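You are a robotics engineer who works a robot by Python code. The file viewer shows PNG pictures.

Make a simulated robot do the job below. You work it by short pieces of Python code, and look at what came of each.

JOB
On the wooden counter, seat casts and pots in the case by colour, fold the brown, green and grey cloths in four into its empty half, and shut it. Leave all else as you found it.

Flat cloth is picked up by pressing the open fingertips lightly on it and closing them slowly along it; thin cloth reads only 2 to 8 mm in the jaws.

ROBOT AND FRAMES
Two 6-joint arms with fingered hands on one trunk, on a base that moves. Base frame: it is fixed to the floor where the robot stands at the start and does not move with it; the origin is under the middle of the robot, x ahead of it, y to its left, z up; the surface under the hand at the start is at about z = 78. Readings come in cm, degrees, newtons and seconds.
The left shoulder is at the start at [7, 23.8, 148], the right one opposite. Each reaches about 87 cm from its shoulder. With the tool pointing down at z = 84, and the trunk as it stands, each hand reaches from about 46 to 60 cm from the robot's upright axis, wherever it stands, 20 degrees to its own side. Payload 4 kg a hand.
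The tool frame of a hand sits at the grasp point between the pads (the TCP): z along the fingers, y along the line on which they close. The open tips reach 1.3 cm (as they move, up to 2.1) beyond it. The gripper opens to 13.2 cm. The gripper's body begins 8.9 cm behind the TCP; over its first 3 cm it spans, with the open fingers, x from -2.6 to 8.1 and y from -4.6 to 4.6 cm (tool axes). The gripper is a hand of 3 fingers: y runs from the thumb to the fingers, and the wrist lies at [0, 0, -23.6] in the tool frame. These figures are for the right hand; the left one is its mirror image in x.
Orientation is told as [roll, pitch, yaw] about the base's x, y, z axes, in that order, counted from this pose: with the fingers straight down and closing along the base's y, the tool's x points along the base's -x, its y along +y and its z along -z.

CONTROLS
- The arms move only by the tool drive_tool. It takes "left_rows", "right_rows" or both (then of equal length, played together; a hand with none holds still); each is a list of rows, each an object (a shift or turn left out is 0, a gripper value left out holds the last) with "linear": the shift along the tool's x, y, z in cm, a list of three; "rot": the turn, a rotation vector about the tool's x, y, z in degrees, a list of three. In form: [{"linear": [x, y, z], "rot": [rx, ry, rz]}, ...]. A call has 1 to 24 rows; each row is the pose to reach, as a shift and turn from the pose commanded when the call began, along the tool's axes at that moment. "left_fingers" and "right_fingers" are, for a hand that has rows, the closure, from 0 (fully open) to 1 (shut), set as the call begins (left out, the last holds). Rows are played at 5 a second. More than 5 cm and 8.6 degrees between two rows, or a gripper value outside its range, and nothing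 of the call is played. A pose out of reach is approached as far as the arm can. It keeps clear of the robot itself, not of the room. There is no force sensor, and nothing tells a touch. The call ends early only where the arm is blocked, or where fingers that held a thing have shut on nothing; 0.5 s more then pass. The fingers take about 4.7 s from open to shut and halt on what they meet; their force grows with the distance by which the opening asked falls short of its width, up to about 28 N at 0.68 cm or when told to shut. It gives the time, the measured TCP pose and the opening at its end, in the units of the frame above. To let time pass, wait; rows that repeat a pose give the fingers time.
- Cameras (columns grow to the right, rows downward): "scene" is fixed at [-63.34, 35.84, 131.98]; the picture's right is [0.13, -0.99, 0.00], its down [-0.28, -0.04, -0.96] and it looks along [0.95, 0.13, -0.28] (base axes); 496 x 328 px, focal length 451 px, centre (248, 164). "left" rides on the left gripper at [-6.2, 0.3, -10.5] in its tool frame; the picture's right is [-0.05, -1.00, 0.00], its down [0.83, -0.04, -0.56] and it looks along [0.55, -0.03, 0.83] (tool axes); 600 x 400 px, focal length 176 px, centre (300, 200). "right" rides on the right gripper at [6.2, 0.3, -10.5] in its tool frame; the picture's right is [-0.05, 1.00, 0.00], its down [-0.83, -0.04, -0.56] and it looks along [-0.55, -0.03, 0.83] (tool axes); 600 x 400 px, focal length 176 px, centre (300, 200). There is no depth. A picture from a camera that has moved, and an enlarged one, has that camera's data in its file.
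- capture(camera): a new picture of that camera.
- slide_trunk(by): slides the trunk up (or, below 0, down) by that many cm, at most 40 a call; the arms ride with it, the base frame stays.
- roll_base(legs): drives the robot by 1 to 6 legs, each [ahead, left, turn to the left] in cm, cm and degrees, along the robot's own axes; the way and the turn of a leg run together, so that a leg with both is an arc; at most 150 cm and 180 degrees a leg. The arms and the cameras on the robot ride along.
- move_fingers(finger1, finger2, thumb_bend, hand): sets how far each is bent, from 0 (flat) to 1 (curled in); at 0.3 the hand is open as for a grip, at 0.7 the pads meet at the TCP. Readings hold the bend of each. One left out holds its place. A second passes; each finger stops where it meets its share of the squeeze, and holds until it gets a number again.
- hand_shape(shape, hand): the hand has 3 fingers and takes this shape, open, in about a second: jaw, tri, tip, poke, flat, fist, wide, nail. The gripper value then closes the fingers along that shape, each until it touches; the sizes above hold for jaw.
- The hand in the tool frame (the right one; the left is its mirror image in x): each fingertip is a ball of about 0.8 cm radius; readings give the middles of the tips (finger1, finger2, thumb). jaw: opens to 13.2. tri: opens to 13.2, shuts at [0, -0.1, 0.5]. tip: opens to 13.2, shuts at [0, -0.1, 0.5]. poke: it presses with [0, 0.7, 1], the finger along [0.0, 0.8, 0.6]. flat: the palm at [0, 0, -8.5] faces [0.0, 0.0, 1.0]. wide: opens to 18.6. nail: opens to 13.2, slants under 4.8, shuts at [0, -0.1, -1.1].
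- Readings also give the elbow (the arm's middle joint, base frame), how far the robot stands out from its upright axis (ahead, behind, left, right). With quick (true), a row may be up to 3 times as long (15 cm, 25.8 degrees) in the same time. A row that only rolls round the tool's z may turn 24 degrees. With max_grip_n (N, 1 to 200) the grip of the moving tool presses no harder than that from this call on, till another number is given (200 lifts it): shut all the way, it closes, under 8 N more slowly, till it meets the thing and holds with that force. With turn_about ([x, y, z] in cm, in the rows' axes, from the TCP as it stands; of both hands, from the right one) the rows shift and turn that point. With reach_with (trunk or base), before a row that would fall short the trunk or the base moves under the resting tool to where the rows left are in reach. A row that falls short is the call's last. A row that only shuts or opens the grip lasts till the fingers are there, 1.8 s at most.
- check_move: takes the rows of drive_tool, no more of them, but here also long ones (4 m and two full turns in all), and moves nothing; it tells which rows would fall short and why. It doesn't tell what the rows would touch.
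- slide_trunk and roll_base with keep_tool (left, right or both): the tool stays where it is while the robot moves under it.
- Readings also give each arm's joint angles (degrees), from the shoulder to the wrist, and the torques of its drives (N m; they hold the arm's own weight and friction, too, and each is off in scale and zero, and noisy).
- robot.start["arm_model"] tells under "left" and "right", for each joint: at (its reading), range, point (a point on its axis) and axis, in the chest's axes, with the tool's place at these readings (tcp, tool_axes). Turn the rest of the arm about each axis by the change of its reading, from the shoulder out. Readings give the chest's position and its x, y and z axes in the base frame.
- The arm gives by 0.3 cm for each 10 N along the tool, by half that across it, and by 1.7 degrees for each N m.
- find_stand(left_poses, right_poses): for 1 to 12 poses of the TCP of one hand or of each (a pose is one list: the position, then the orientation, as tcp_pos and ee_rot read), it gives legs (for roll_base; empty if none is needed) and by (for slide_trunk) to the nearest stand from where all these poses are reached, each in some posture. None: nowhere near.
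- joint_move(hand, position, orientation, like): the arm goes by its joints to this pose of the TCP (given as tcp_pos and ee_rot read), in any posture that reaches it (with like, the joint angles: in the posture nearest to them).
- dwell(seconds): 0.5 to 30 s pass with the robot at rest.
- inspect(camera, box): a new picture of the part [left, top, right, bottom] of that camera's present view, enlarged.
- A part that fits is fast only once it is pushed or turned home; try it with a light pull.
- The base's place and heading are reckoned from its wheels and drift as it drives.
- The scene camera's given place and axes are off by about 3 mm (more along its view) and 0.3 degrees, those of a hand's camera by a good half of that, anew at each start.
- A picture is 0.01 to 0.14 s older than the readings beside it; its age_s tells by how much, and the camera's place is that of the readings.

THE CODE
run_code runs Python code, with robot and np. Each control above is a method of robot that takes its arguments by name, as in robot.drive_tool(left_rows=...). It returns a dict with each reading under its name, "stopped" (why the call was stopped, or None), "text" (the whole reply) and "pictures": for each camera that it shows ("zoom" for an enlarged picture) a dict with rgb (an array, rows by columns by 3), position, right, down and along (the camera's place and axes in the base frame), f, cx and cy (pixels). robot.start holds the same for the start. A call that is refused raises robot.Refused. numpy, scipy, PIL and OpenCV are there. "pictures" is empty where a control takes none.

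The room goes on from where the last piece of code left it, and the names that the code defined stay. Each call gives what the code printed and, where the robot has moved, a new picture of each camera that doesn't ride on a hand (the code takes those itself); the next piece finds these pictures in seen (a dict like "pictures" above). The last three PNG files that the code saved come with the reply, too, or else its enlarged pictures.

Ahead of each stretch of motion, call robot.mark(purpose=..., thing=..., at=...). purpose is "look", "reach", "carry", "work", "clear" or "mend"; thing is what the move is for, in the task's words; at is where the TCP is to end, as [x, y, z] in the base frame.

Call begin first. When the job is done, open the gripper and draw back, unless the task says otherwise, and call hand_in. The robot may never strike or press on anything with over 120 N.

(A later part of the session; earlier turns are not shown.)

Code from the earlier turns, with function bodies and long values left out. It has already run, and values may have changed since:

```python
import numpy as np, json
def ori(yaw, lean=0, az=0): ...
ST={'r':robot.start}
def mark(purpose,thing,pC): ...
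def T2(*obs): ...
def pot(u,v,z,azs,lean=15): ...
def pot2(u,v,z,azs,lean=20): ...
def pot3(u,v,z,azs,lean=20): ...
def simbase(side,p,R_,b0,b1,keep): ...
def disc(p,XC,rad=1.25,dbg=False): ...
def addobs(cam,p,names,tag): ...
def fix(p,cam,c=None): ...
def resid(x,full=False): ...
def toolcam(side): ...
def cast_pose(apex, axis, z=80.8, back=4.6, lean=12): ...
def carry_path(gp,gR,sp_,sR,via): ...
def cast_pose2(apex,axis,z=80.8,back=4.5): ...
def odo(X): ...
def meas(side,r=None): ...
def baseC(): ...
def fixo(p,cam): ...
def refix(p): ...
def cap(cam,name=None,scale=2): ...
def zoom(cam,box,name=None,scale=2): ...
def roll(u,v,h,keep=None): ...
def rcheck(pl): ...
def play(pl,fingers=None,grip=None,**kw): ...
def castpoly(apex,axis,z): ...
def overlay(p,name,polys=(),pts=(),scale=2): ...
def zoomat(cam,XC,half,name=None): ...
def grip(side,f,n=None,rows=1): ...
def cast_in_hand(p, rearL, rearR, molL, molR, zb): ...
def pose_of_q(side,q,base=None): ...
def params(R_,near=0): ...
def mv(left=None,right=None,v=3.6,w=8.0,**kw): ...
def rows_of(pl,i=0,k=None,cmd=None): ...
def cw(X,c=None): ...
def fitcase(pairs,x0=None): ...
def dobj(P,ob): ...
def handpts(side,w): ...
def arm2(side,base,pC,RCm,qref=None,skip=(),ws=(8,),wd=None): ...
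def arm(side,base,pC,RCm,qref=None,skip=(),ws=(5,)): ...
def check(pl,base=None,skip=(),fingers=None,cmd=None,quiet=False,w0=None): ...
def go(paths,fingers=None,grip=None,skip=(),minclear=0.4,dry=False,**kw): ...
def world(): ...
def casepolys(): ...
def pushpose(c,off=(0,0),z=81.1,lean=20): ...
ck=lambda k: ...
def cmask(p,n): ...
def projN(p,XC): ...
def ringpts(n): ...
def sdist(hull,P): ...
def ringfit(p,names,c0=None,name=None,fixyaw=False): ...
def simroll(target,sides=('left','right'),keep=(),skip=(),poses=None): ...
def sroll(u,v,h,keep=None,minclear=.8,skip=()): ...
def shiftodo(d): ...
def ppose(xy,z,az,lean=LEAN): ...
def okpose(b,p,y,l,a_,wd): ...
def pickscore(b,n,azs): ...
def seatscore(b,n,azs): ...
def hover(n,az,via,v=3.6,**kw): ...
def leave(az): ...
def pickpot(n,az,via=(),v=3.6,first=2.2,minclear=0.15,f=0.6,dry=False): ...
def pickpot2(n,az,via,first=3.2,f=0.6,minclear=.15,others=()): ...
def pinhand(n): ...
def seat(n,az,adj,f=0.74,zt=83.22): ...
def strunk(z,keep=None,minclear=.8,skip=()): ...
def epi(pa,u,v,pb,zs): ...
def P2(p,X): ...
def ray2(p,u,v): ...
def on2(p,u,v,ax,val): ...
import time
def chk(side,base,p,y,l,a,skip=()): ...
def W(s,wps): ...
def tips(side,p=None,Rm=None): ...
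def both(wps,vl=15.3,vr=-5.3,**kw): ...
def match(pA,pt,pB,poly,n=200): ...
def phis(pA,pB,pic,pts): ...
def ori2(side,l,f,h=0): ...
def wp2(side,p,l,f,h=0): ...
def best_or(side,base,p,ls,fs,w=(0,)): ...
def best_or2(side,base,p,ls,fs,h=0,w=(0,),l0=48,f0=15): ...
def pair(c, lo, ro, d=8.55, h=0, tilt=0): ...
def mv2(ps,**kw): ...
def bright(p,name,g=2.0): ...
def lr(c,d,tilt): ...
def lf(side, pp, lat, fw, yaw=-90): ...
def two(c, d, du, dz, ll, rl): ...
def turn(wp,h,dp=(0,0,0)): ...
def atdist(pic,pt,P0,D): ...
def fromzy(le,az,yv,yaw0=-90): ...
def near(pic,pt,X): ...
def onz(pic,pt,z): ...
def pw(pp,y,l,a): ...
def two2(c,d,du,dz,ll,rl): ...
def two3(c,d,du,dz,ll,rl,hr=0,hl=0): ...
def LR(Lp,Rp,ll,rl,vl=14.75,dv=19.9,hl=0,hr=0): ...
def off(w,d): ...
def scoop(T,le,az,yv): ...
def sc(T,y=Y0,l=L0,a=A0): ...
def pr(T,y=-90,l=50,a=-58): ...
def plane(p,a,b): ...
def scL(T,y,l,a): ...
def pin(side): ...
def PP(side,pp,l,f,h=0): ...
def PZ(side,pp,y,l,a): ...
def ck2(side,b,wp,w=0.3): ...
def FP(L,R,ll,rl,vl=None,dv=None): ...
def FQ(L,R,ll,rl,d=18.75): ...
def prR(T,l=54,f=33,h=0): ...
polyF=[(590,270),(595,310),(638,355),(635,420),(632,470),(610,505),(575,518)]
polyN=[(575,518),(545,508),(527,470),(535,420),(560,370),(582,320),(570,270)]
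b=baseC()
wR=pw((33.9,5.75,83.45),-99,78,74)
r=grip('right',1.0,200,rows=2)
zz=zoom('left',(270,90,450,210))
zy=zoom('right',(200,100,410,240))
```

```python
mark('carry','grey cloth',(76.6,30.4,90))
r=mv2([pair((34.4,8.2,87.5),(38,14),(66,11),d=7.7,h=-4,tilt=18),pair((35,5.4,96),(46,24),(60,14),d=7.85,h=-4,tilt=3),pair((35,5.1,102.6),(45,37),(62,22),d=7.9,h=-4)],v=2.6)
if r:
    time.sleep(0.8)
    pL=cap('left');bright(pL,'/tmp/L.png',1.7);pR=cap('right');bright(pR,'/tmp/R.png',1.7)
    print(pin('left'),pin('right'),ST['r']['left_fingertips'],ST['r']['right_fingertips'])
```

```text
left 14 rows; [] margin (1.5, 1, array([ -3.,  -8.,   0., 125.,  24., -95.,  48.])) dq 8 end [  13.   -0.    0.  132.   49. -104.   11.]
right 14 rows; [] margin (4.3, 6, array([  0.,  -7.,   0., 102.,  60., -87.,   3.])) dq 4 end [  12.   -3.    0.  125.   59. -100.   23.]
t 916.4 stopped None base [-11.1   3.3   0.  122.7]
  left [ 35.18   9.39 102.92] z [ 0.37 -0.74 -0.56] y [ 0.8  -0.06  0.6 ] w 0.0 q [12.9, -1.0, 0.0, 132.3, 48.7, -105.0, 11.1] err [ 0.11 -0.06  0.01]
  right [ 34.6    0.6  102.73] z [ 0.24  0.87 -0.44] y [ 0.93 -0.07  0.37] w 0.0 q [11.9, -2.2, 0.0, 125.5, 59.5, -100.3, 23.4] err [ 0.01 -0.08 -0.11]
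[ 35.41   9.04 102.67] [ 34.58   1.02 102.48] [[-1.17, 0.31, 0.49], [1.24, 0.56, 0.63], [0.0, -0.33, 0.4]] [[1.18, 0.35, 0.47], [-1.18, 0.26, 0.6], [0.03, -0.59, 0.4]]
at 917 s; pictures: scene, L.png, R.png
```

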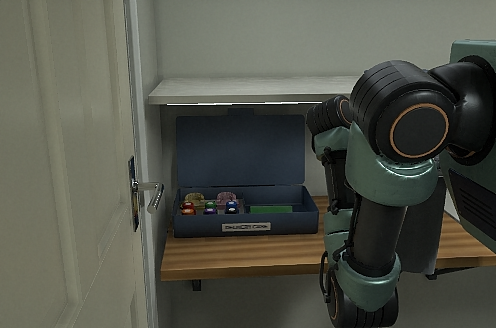

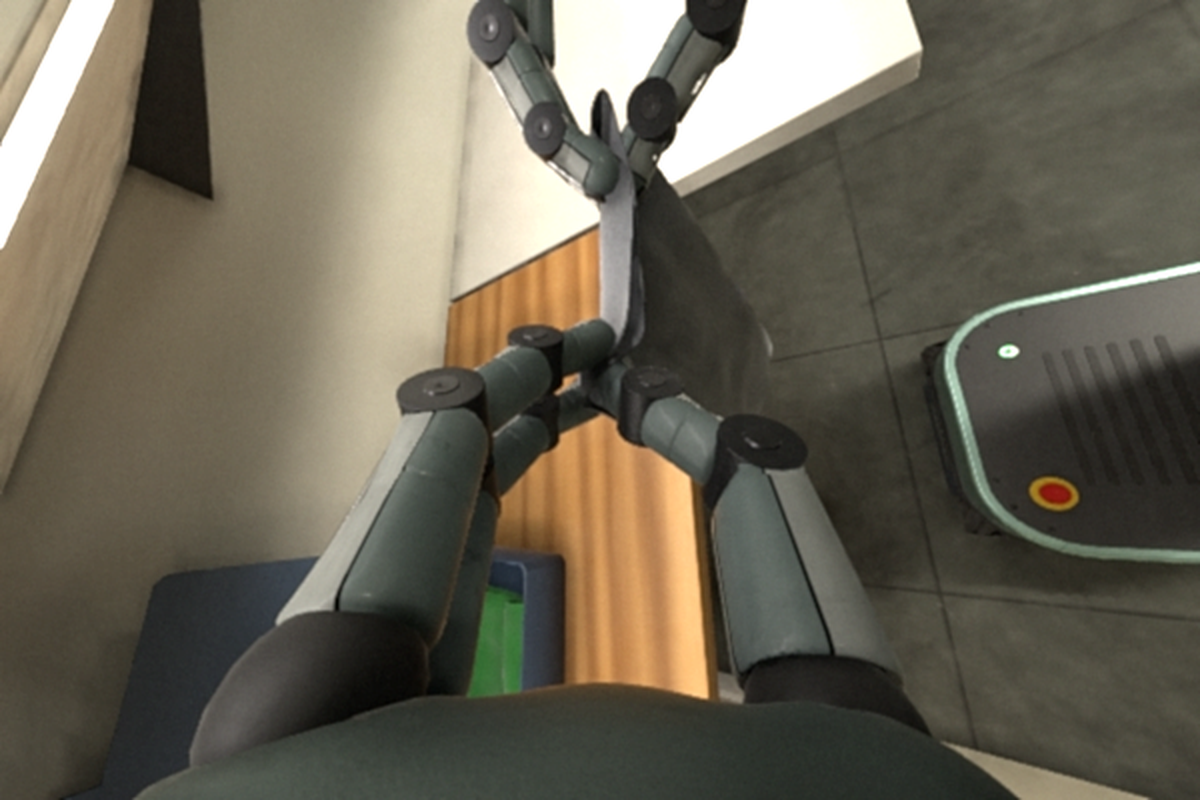

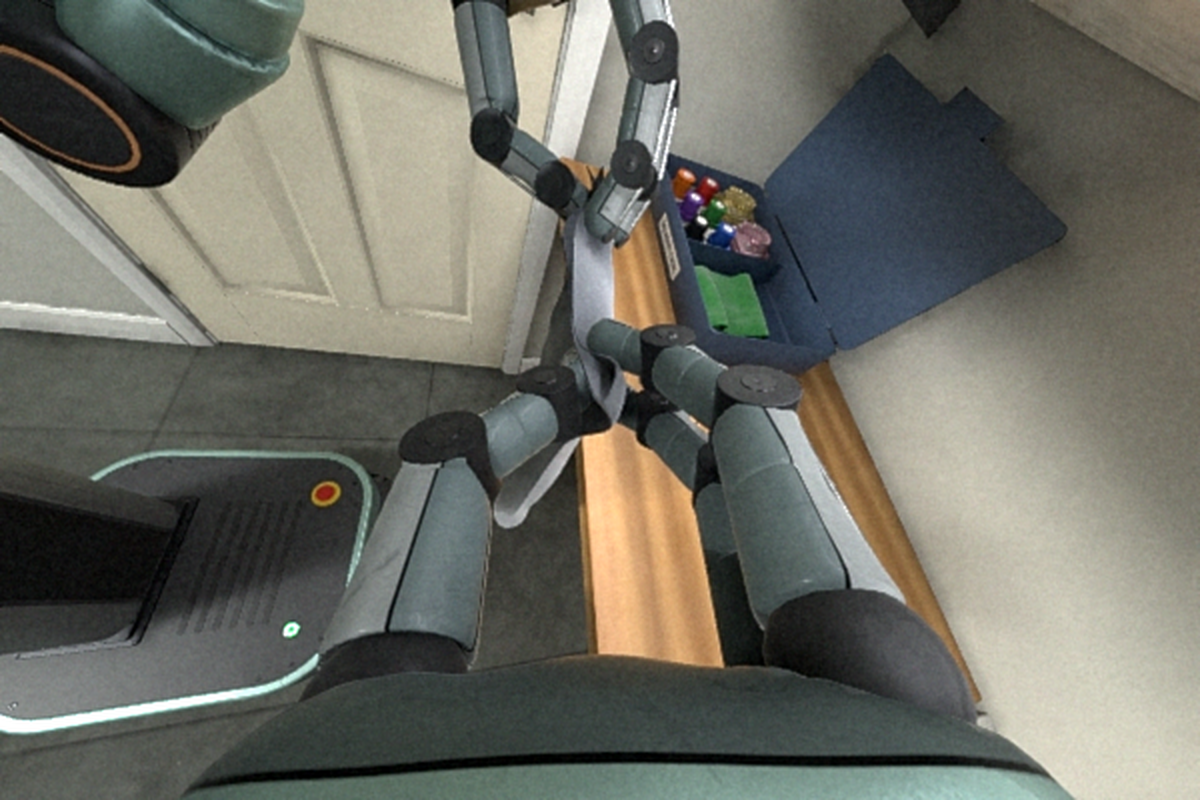

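```python
ps=cap('scene');print(on2(ps,2*433,2*274,0,33).round(1),on2(ps,2*402,2*271,0,34).round(1))
r=sroll(-0.5,20.8,7)
if r:
    time.sleep(0.8);
    pL=cap('left');bright(pL,'/tmp/L.png',1.7);pR=cap('right');overlay(pR,'/tmp/R.png',polys=casepolys())
    z3=zoom('scene',(200,120,420,290));bright(z3,'/tmp/z3.png',2.2)
    print(pin('left'),pin('right'))
```

```text
[33.  -0.2 78.9] [34.   6.7 79.4]
base move left [('handle', 4.85, 'fore', np.float64(1.0)), ('shelf', 6.46, 'palm', np.float64(1.0)), ('led', 6.63, 'f2', np.float64(1.0))] margin 10.6 end [ 44.59  32.54 102.91]
base move right [('shelf', 2.21, 'wrist', np.float64(1.0)), ('led', 2.7, 'wrist', np.float64(1.0)), ('navy', 5.52, 'wrist', np.float64(1.0))] margin 12.2 end [ 45.19  23.79 102.84]
t 918.8 stopped None base [ -0.6  20.7   7.1 122.7]
  left [ 44.55  32.46 102.78] z [ 0.46 -0.69 -0.56] y [0.8  0.04 0.6 ] w 0.0 q [12.7, -0.8, 0.0, 132.3, 49.0, -104.8, 11.1] err [0. 0. 0.]
  right [ 45.16  23.68 102.68] z [ 0.13  0.89 -0.44] y [0.93 0.05 0.37] w 0.0 q [11.9, -2.2, 0.0, 125.3, 59.5, -100.2, 23.2] err [0. 0. 0.]
[ 44.81  32.14 102.53] [ 45.13  24.09 102.43]
at 920 s; pictures: scene, L.png, R.png, z3.png
```

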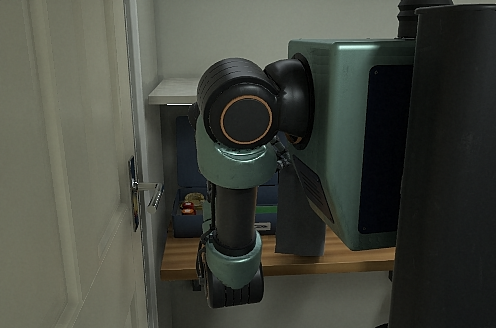

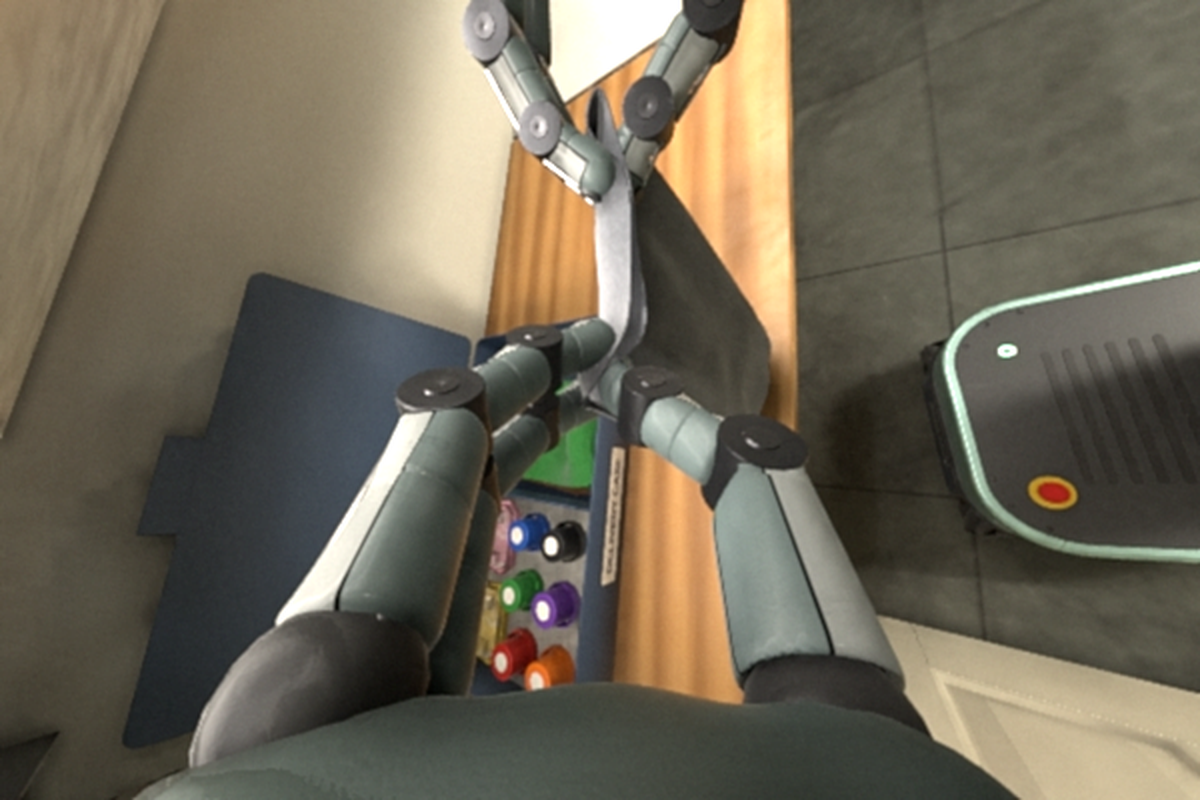

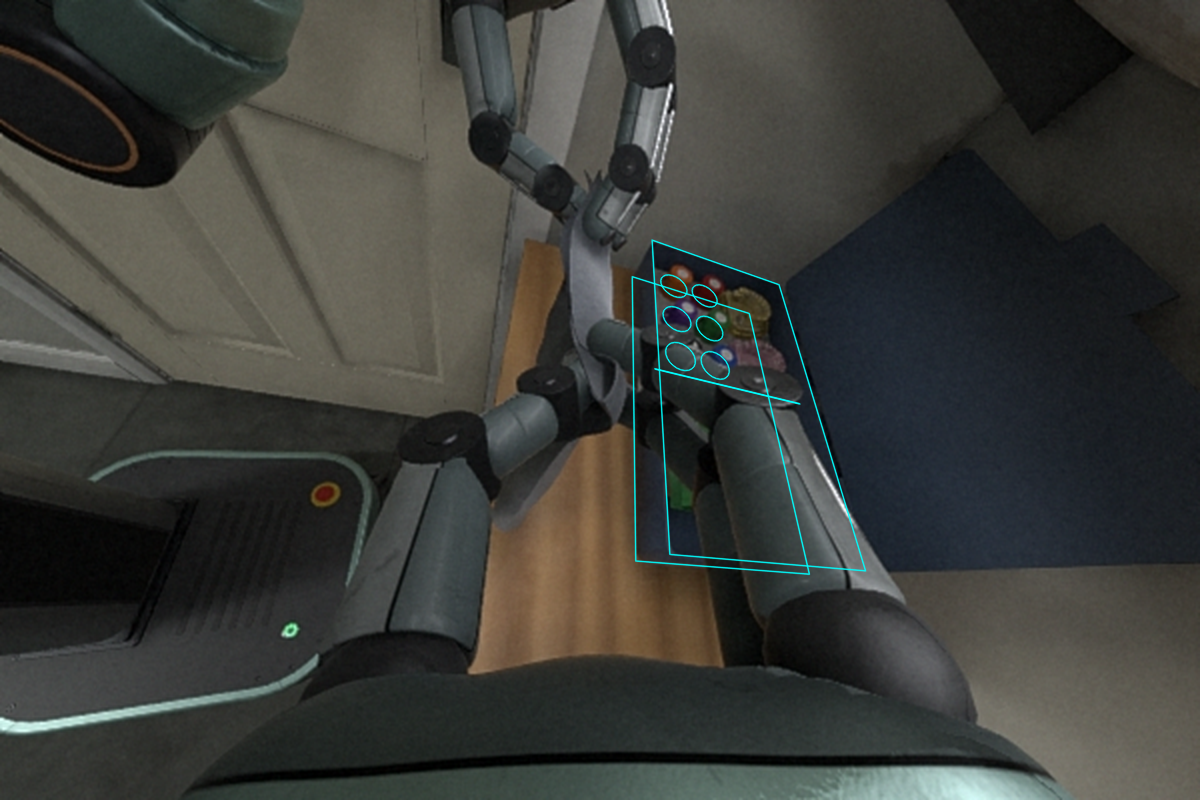

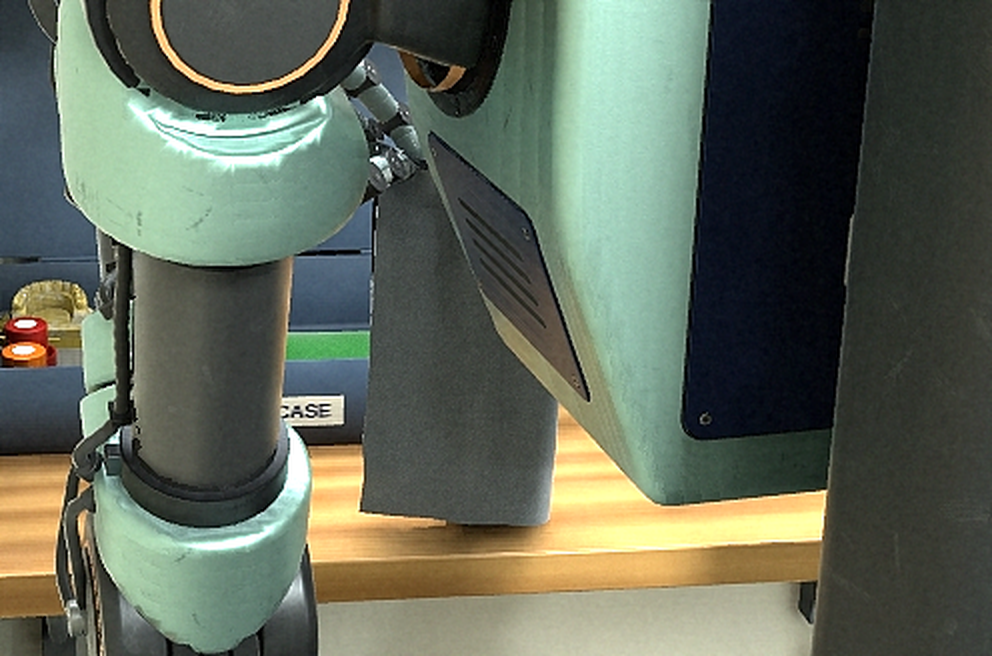

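```python
print([on2(z3,*p,0,44.3).round(1) for p in [(360,512),(445,520),(550,523),(377,200),(557,410)]])
d_=7.9;VC=30.7
r=mv2([pair((47.3,29.5,100.3),(42,38),(67,16),d=d_),pair((52,VC,97.3),(41,38),(63,12),d=d_),pair((57,VC,94.2),(42,34),(55,12),d=d_),pair((63,VC,92),(42,26),(49,15),d=d_),pair((70,VC,90.3),(40,27),(45,20),d=d_)],v=2.4)
if r:
    time.sleep(0.4)
    pL=cap('left');bright(pL,'/tmp/L.png',1.7);pR=cap('right');bright(pR,'/tmp/R.png',1.9)
    z3=zoom('scene',(210,170,360,270));bright(z3,'/tmp/z3.png',2.2)
```

```text
[array([44.3, 34.5, 79.9]), array([44.3, 29. , 79.1]), array([44.3, 22.2, 78.5]), array([ 44.3,  33.7, 100.6]), array([44.3, 22.1, 86.4])]
left 14 rows; [('led', 1.99, 'wrist', 8), ('shelf', 2.28, 'wrist', 7), ('handle', 2.82, 'elbow', 11)] margin (11.5, 1, array([  13.,    0.,    0.,  131.,   49., -103.,   10.])) dq 10 end [ 51.  -2.   0.  47.  42. -80. -16.]
right 14 rows; [('shelf', 2.19, 'wrist', 1), ('led', 2.5, 'wrist', 2)] margin (9.2, 4, array([ 17.,  -5.,   0., 107.,  57., -95.,  21.])) dq 6 end [ 45.  -6.   0.  57.  38. -78.   2.]
t 924.1 stopped None base [ -0.4  20.6   7.1 122.7]
  left [69.65 34.92 90.75] z [ 0.35 -0.64 -0.69] y [ 0.89 -0.    0.45] w 0.0 q [50.4, -2.2, 0.0, 49.6, 41.5, -80.8, -15.4] err [-0.16 -0.08  0.07]
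  right [69.79 26.28 90.67] z [ 0.24  0.71 -0.66] y [0.94 0.   0.34] w 0.0 q [44.5, -5.4, 0.0, 58.9, 38.4, -78.8, 2.3] err [-0.08 -0.08  0.  ]
at 924 s; pictures: scene, L.png, R.png, z3.png
```

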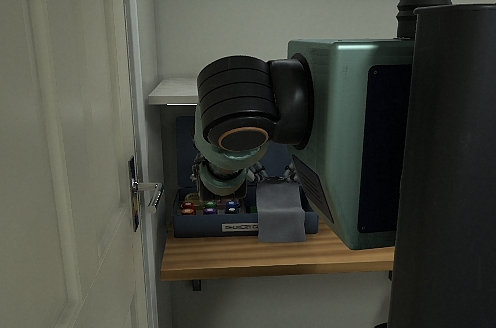

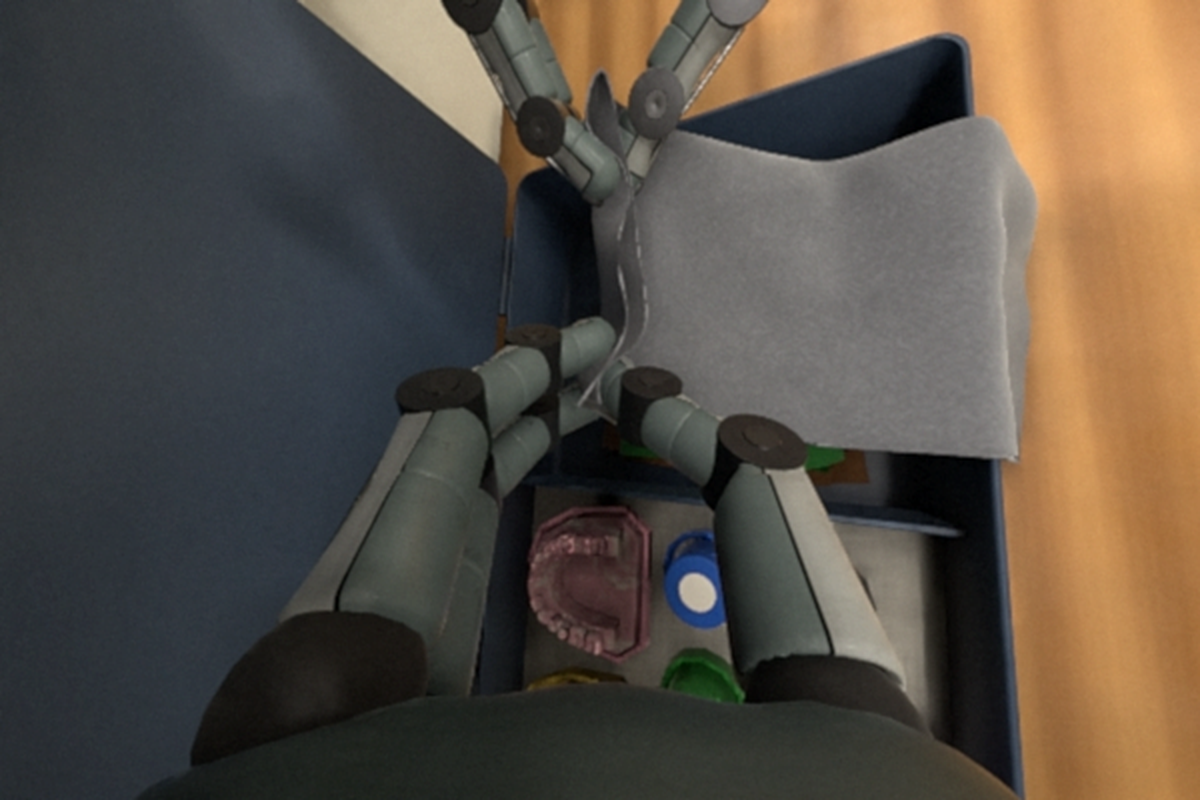

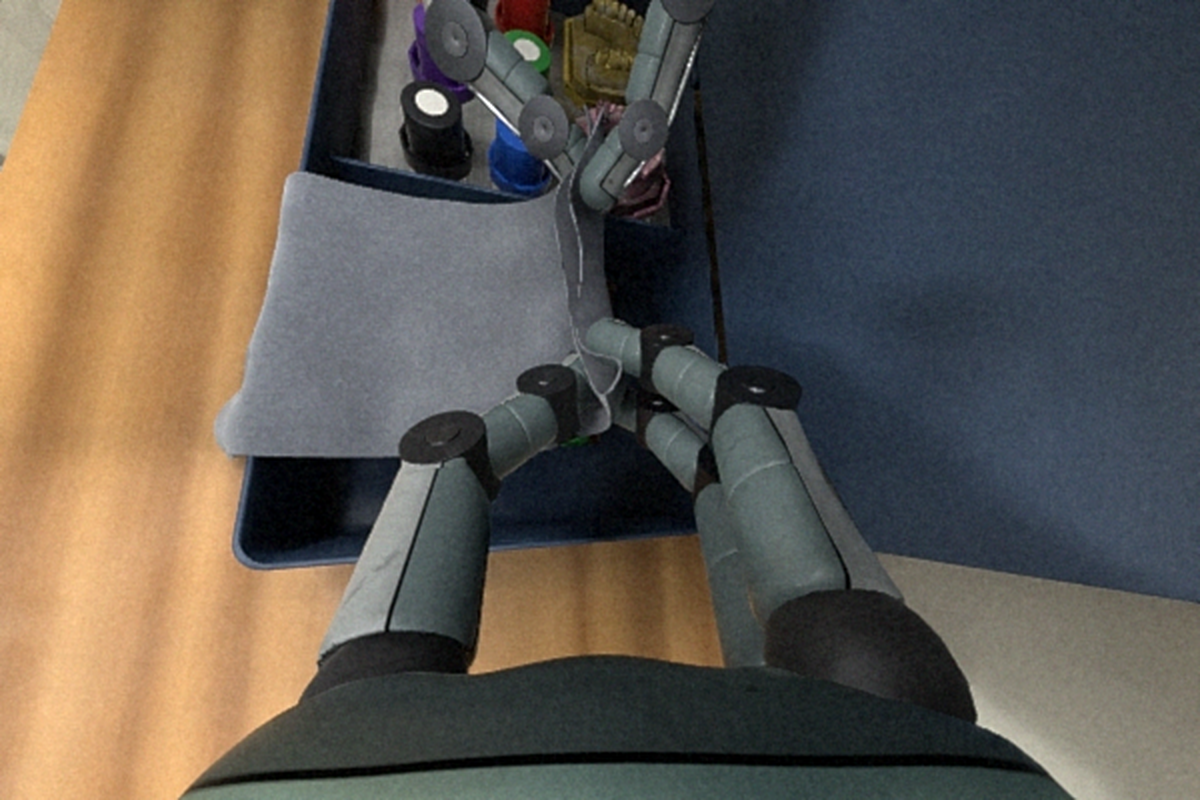

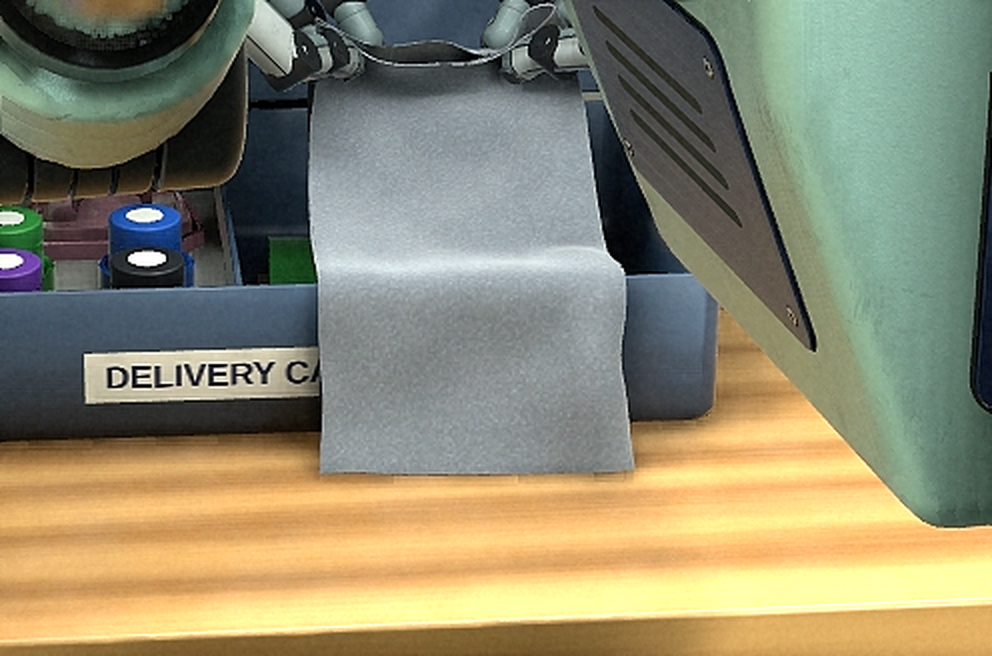

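```python
print([on2(z3,*p,0,57.4).round(1) for p in [(320,473),(635,470),(318,275),(626,275)]])
VC=31.0
r=mv2([pair((73.5,VC,90.0),(36,35),(41,27),d=d_),pair((76.6,VC,90.0),(32,42),(36,34),d=d_)],v=1.3)
if r:
    time.sleep(0.8)
    pL=cap('left');bright(pL,'/tmp/L.png',1.7);pR=cap('right');bright(pR,'/tmp/R.png',1.9)
    z3=zoom('scene',(210,160,360,260));bright(z3,'/tmp/z3.png',2.2)
```

```text
[array([57.4, 37.2, 76.4]), array([57.4, 23.8, 75.9]), array([57.4, 37.3, 85.3]), array([57.4, 24.5, 84.8])]
left 7 rows; [('lid', 1.95, 'f0', 7), ('handle', 2.97, 'elbow', 1)] margin (16.0, 7, array([ 55.,  -4.,   0.,  38.,  38., -60., -27.])) dq 5 end [ 55.  -4.   0.  38.  38. -60. -27.]
right 7 rows; [('lid', 1.73, 'f0', 7)] margin (14.7, 7, array([ 50.,  -8.,   0.,  47.,  27., -62.,  -5.])) dq 4 end [ 50.  -8.   0.  47.  27. -62.  -5.]
t 926.0 stopped None base [ -0.4  20.6   7.1 122.7]
  left [76.25 35.17 90.41] z [ 0.57 -0.53 -0.63] y [0.74 0.   0.67] w 0.0 q [53.8, -4.6, 0.0, 40.2, 37.5, -60.7, -25.5] err [-0.04 -0.07  0.06]
  right [76.36 26.74 90.37] z [ 0.45  0.59 -0.67] y [ 0.83 -0.    0.56] w 0.0 q [50.0, -8.2, 0.0, 48.4, 27.4, -62.2, -4.7] err [0.01 0.01 0.  ]
at 926 s; pictures: scene, L.png, R.png, z3.png
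```

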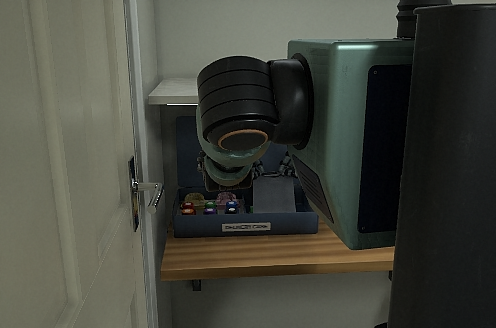

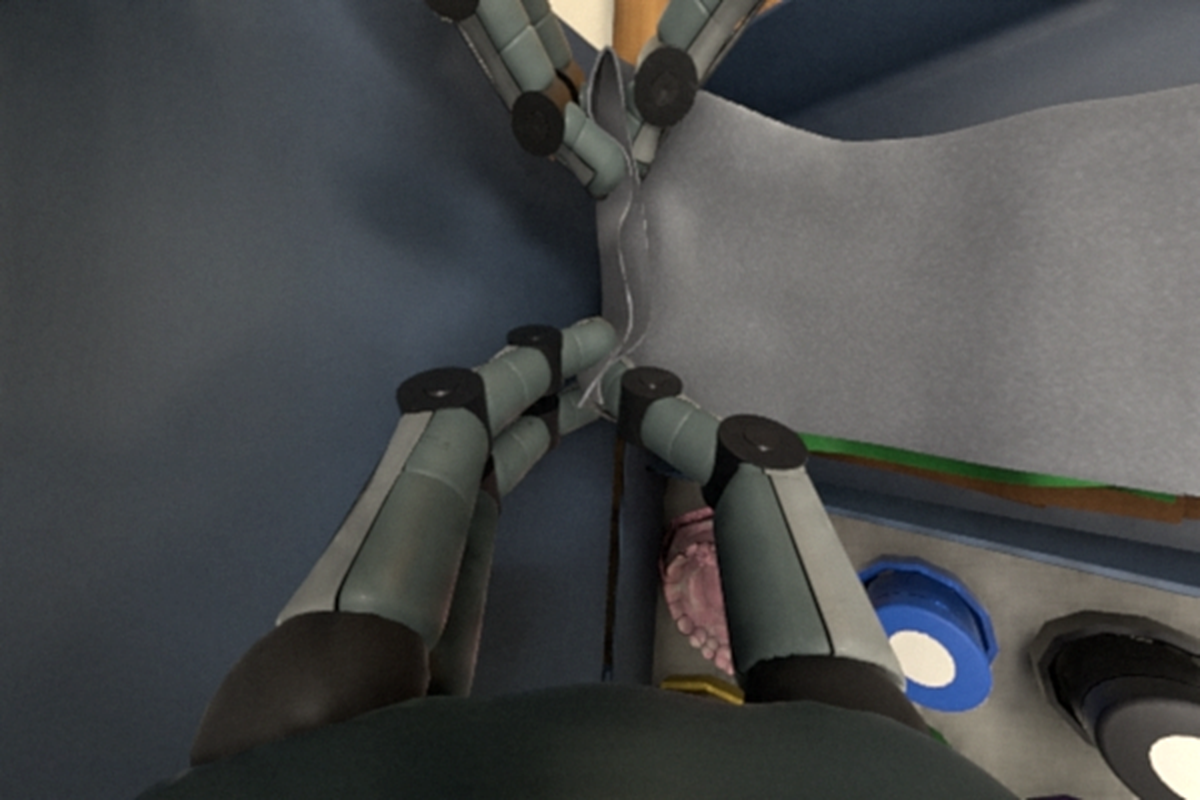

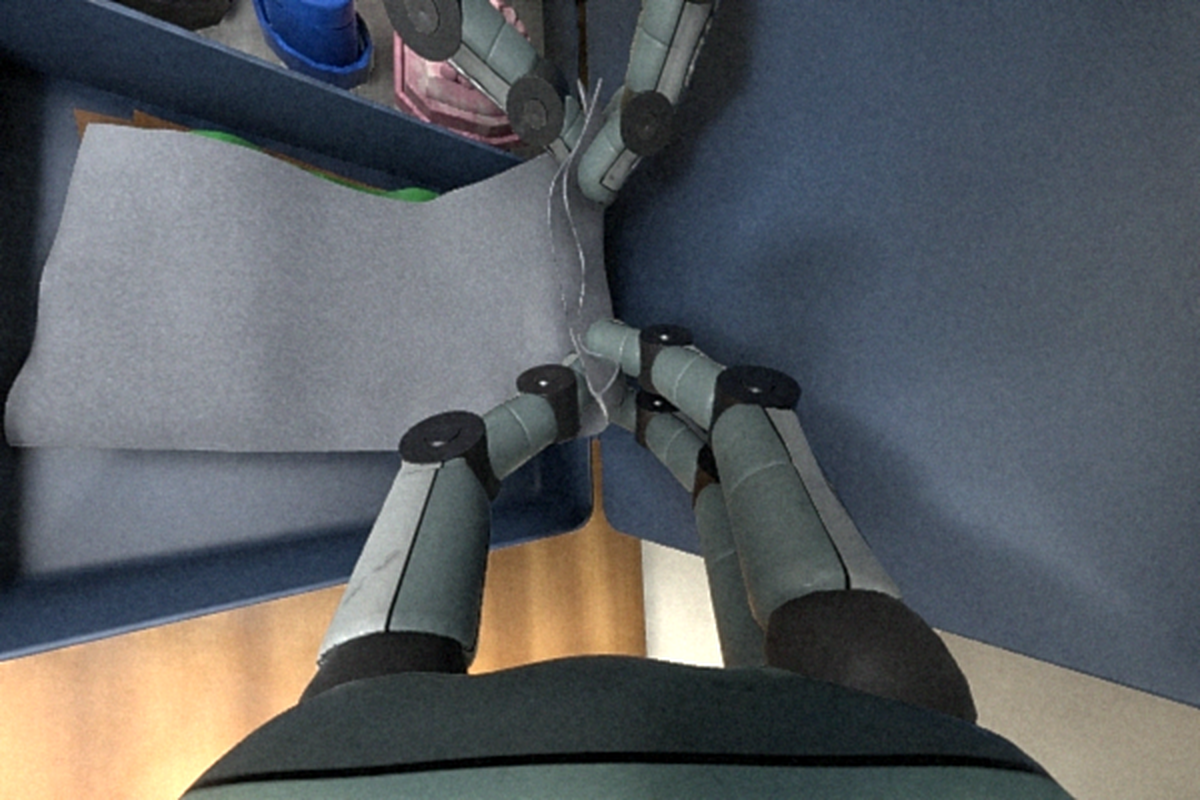

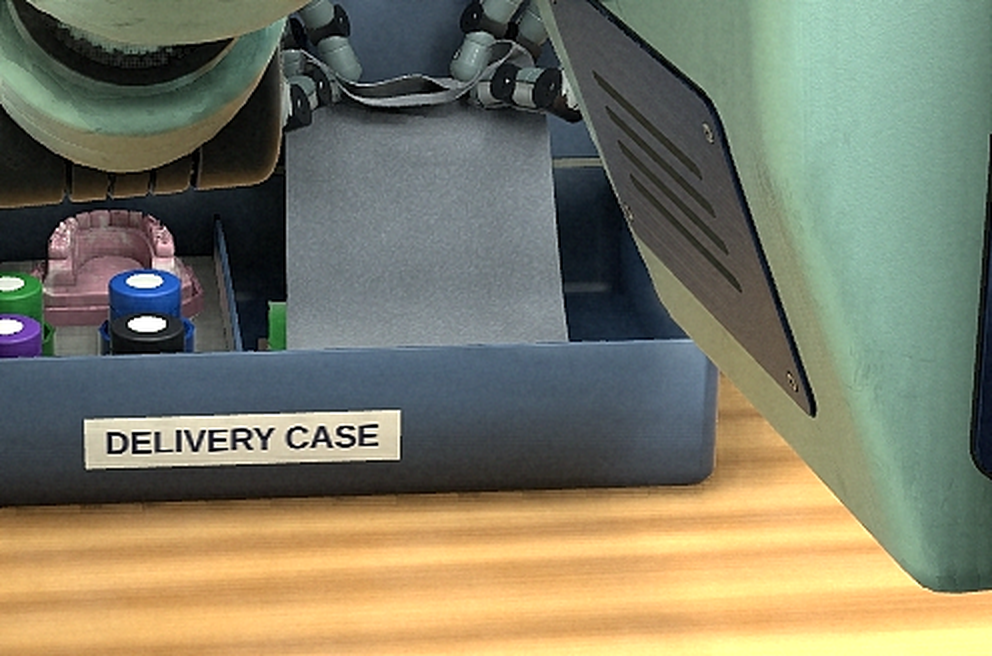

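```python
for z in (79.0,79.6,80.2): print(z,[on2(pR,*p,2,z).round(1) for p in [(87,125),(45,270),(25,360),(5,420),(10,445)]])
print('edges',[on2(pR,*p,2,80.8).round(1) for p in [(190,135),(300,170),(420,203),(200,450),(390,451)]])
zz=zoom('right',(0,40,300,240));bright(zz,'/tmp/zz.png',2.4)
```

```text
79.0 [array([60.6, 37.8, 79. ]), array([59.8, 31.9, 79. ]), array([59.4, 28.6, 79. ]), array([59. , 26.4, 79. ]), array([59.1, 25.5, 79. ])]
79.6 [array([60.9, 37.5, 79.6]), array([60.1, 31.7, 79.6]), array([59.7, 28.5, 79.6]), array([59.3, 26.4, 79.6]), array([59.4, 25.5, 79.6])]
80.2 [array([61.2, 37.2, 80.2]), array([60.3, 31.6, 80.2]), array([60. , 28.4, 80.2]), array([59.6, 26.4, 80.2]), array([59.7, 25.5, 80.2])]
edges [array([63.9, 37.5, 80.8]), array([67.3, 37.2, 80.8]), array([72.1, 37.1, 80.8]), array([64.3, 25. , 80.8]), array([70.5, 24.4, 80.8])]
at 926 s; pictures: zz.png
```

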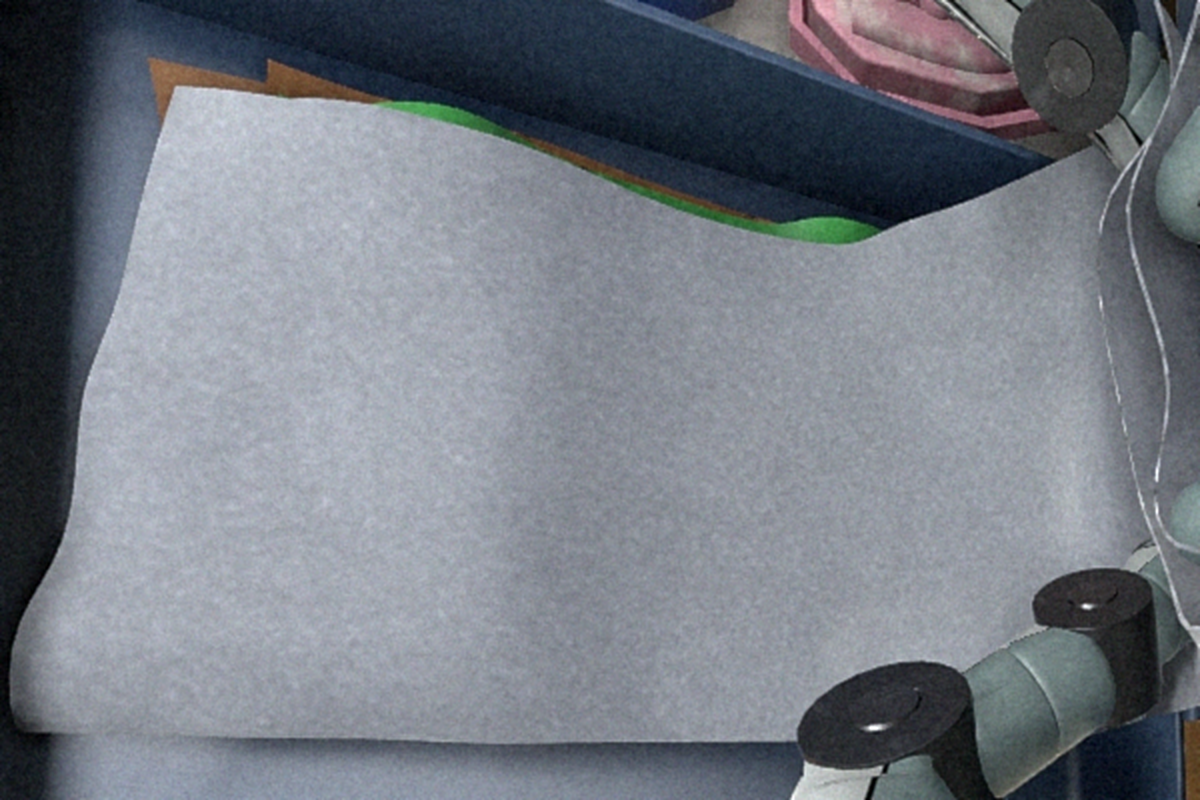

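```python
mark('work','grey cloth',(65,31.5,83.2))
r=mv2([pair((77,31.0,92.2),(33,42),(35,35),d=d_,h=-3),pair((75.3,31.1,92.0),(32,38),(35,30),d=d_,h=-4),pair((72.3,31.3,90.3),(31,31),(36,25),d=d_,h=-4),pair((69.5,31.4,88.0),(30,27),(37,22),d=d_,h=-4),pair((67.2,31.5,85.6),(30,25),(37,21),d=d_,h=-4)],v=1.3)
if r:
    time.sleep(0.5)
    pL=cap('left');bright(pL,'/tmp/L.png',1.8);pR=cap('right');bright(pR,'/tmp/R.png',2.0)
    z3=zoom('scene',(210,160,360,260));bright(z3,'/tmp/z3.png',2.2)
    print(pin('left'),pin('right'))
```

```text
left 13 rows; [('lid', 1.75, 'f0', 2), ('led', 2.99, 'fore', 3)] margin (9.8, 2, array([ 60.,  -4.,   0.,  32.,  42., -61., -31.])) dq 6 end [ 44.  -4.   0.  56.  31. -82. -15.]
right 13 rows; [('lid', 1.77, 'f0', 1), ('shelf', 2.35, 'wrist', 4)] margin (3.4, 13, array([ 34., -12.,   0.,  70.,  21., -76.,   8.])) dq 4 end [ 34. -12.   0.  70.  21. -76.   8.]
t 929.2 stopped None base [ -0.5  20.6   7.1 122.7]
  left [67.12 35.66 86.09] z [ 0.33 -0.52 -0.79] y [ 0.9  -0.06  0.42] w 0.0 q [43.7, -4.4, 0.0, 57.5, 30.1, -82.4, -14.3] err [-0.17 -0.07  0.06]
  right [66.74 27.25 86.05] z [ 0.33  0.58 -0.74] y [ 0.93 -0.06  0.36] w 0.0 q [34.3, -11.9, 0.0, 70.4, 21.3, -76.8, 8.2] err [0.   0.01 0.04]
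[67.33 35.41 85.75] [66.79 27.52 85.64]
at 929 s; pictures: scene, L.png, R.png, z3.png
```

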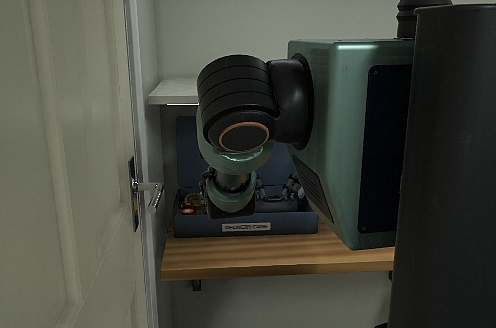

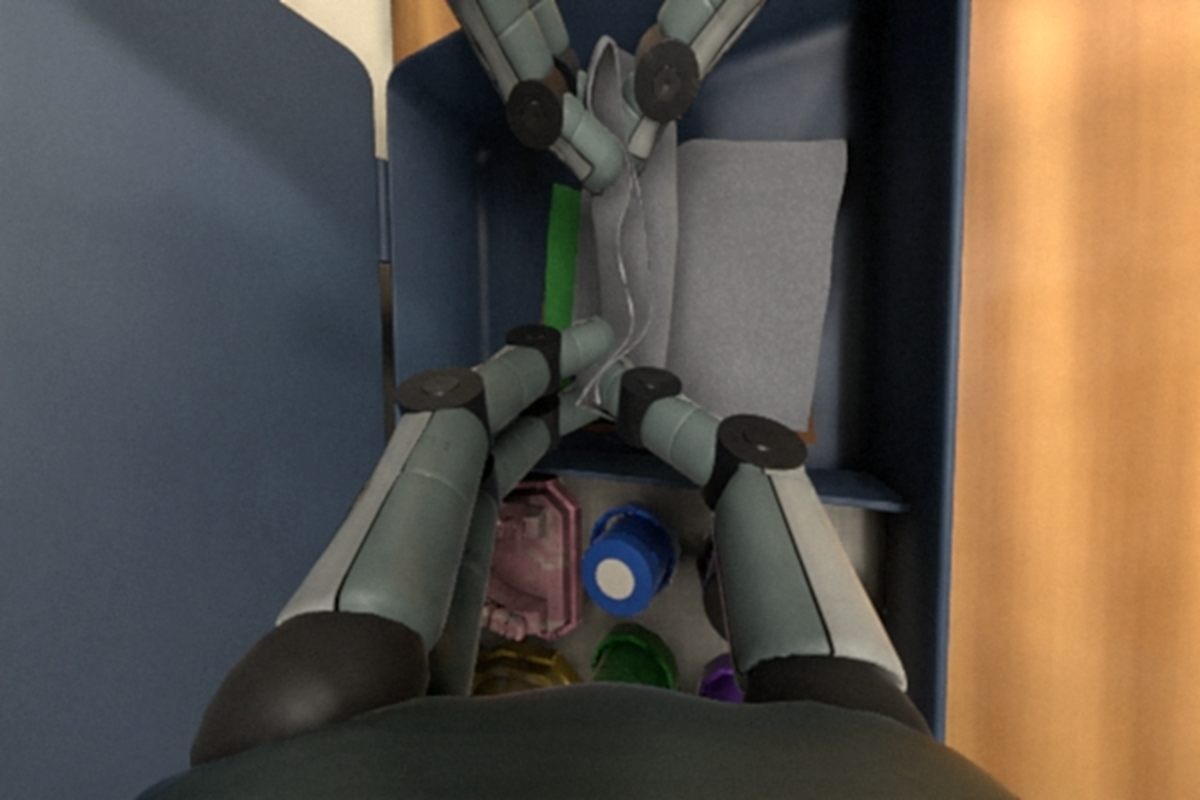

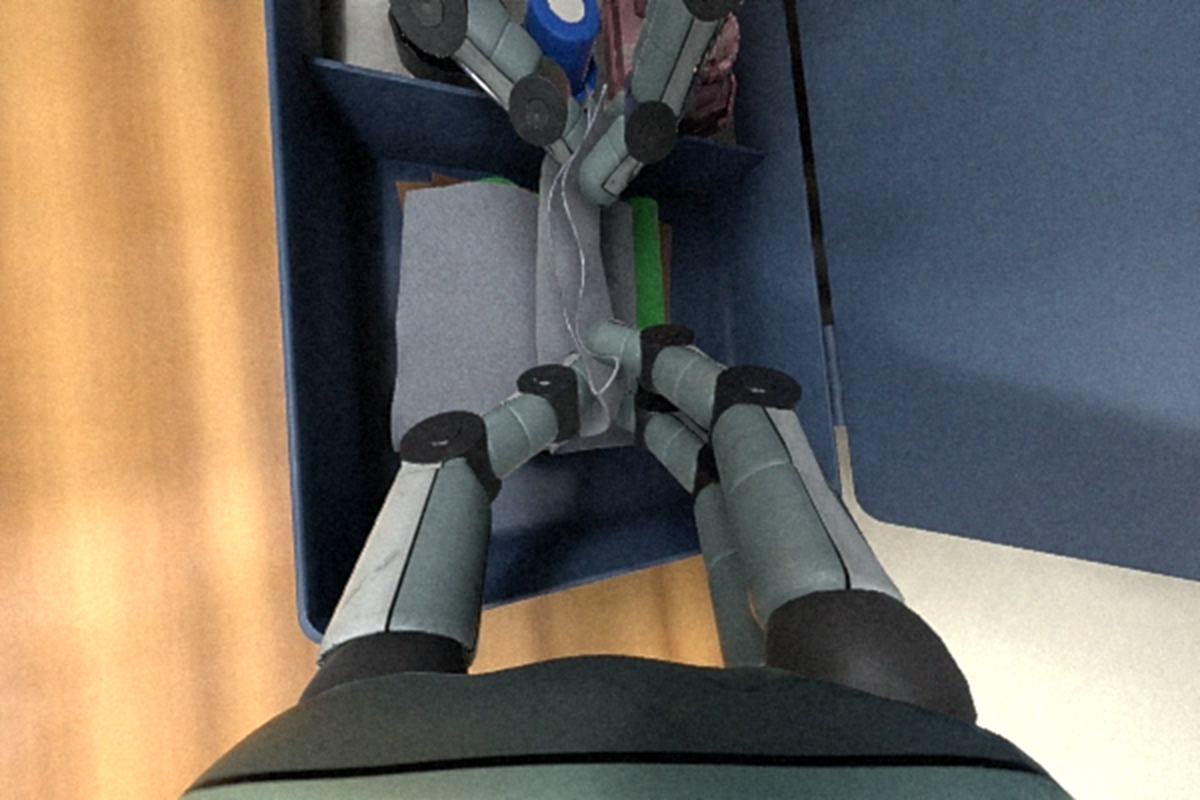

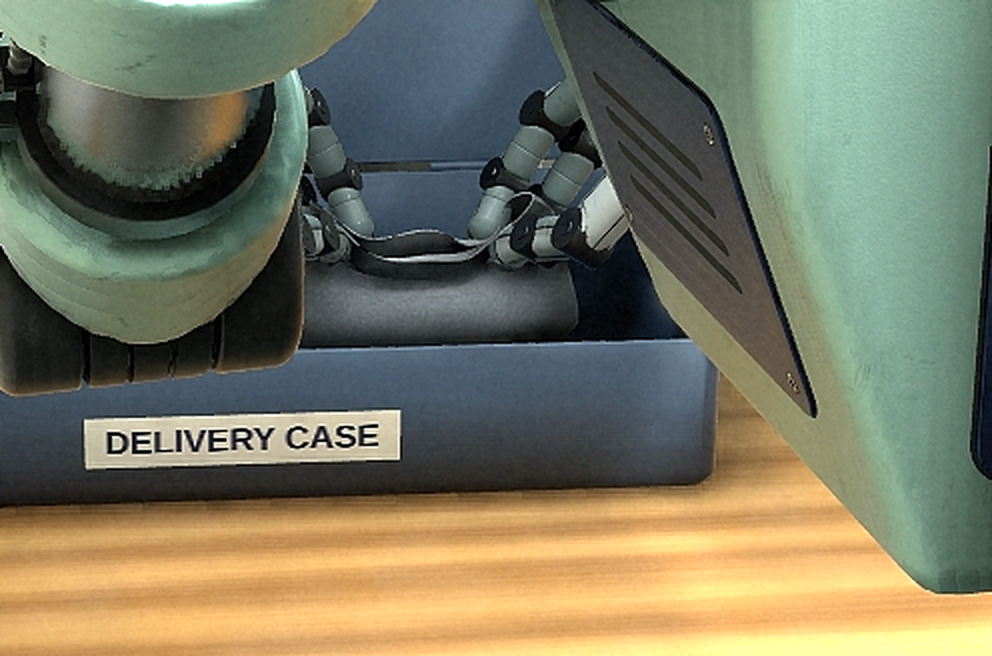

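```python
print('tailL',T2((pR,405,190),(pL,808,432)),on2(pR,405,190,2,79.7).round(1))
print('tailR',T2((pL,846,141),(pR,392,452)),on2(pL,846,141,2,80.6).round(1))
print('foldR',T2((pL,582,190),(pR,635,445)),'foldL',on2(pR,632,207,2,81.3).round(1))
print('bulge',T2((pL,677,140),(pR,548,452)),on2(pR,540,170,2,82.5).round(1))
b=baseC()
for u,z in ((65,83.3),(64,83),(63.3,83)):
  for lo,ro in (((28,18),(37,15)),((28,25),(40,22)),((28,12),(40,10))):
    p_=pair((u,31.5,z),lo,ro,d=d_,h=-4);print(u,z,lo,ro,[ck2(s,b,w,1.5) for s,w in zip(('left','right'),p_)])
```

```text
tailL (array([60.28, 38.2 , 78.58]), [0.19, 0.19]) [60.6 37.5 79.7]
tailR (array([58.78, 25.42, 78.1 ]), [0.13, 0.13]) [59.1 26.8 80.6]
foldR (array([71.93, 24.05, 77.32]), [0.02, 0.02]) foldL [71.4 36.8 81.3]
bulge (array([65.8 , 24.6 , 80.14]), [0.17, 0.17]) [66.4 37.3 82.5]
65 83.3 (28, 18) (37, 15) [(18.1, 'cfront', 1.38, 'th2'), (3.4, 'cfront', 1.0, 'th2')]
65 83.3 (28, 25) (40, 22) [(18.2, 'cfront', 0.56, 'th2'), (0.5, 'cfront', 0.09, 'th2')]
65 83.3 (28, 12) (40, 10) [(18.0, 'cfront', 2.07, 'th1'), (9.6, 'cfront', 1.4, 'th2')]
64 83 (28, 18) (37, 15) [(18.0, 'cfront', 0.54, 'th1'), (0.9, 'cfront', 0.13, 'th1')]
64 83 (28, 25) (40, 22) [(18.2, 'cfront', -0.07, 'th1'), (-1.9, 'cfront', -0.54, 'th1')]
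64 83 (28, 12) (40, 10) [(17.9, 'cfront', 1.12, 'th1'), (7.4, 'cfront', 0.49, 'th1')]
63.3 83 (28, 18) (37, 15) [(18.0, 'cfront', 0.13, 'th1'), (-0.8, 'cfront', -0.12, 'th1')]
63.3 83 (28, 25) (40, 22) [(18.0, 'cfront', -0.56, 'th1'), (-3.6, 'cfront', -0.82, 'th1')]
63.3 83 (28, 12) (40, 10) [(17.9, 'cfront', 0.72, 'th1'), (5.7, 'cfront', 0.14, 'th1')]
at 929 s; pictures: none, as the robot has not moved
```

```python
for u,z in ((63.2,85.4),(63,86),(63.5,85)):
  for lo,ro in (((32,28),(46,25)),((32,22),(46,18)),((36,34),(50,30))):
    p_=pair((u,31.4,z),lo,ro,d=d_,h=-4);print(u,z,lo,ro,[ck2(s,b,w,2.2) for s,w in zip(('left','right'),p_)], [ck2(s,b,off(w,(-.3,sg*3,.6)),2.2) for s,w,sg in zip(('left','right'),p_,(1,-1))])
```

```text
63.2 85.4 (32, 28) (46, 25) [(19.9, 'cfront', 0.97, 'th1'), (0.2, 'cfront', 0.59, 'th1')] [(23.8, 'cfront', 1.34, 'th1'), (7.7, 'cfront', 1.01, 'th1')]
63.2 85.4 (32, 22) (46, 18) [(19.6, 'cfront', 1.44, 'th1'), (4.5, 'cfront', 1.05, 'th1')] [(23.3, 'cfront', 1.66, 'th0'), (11.3, 'cfront', 1.36, 'th0')]
63.2 85.4 (36, 34) (50, 30) [(22.0, 'cfront', 0.44, 'th1'), (2.1, 'cfront', 0.08, 'th1')] [(25.9, 'cfront', 0.87, 'th1'), (9.7, 'cfront', 0.62, 'th1')]
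63 86 (32, 28) (46, 25) [(19.9, 'cfront', 1.42, 'th1'), (-0.3, 'cfront', 1.04, 'th1')] [(23.8, 'cfront', 1.7, 'th0'), (7.3, 'cfront', 1.41, 'th0')]
63 86 (32, 22) (46, 18) [(19.6, 'cfront', 1.77, 'th0'), (4.0, 'cfront', 1.4, 'th0')] [(23.3, 'cfront', 1.97, 'th0'), (10.9, 'cfront', 1.72, 'th0')]
63 86 (36, 34) (50, 30) [(22.0, 'cfront', 0.91, 'th1'), (1.6, 'cfront', 0.62, 'th1')] [(26.0, 'cfront', 1.35, 'th1'), (9.4, 'cfront', 1.1, 'th1')]
63.5 85 (32, 28) (46, 25) [(19.9, 'cfront', 0.78, 'th1'), (0.9, 'cfront', 0.33, 'th1')] [(23.7, 'cfront', 1.15, 'th1'), (8.2, 'cfront', 0.8, 'th1')]
63.5 85 (32, 22) (46, 18) [(19.6, 'cfront', 1.24, 'th1'), (5.3, 'cfront', 0.84, 'th1')] [(23.2, 'divider', 1.52, 'th0'), (11.9, 'cfront', 1.23, 'th1')]
63.5 85 (36, 34) (50, 30) [(21.9, 'cfront', 0.19, 'th1'), (2.7, 'cfront', -0.11, 'th1')] [(25.8, 'cfront', 0.59, 'th1'), (10.2, 'cfront', 0.29, 'th1')]
at 929 s; pictures: none, as the robot has not moved
```

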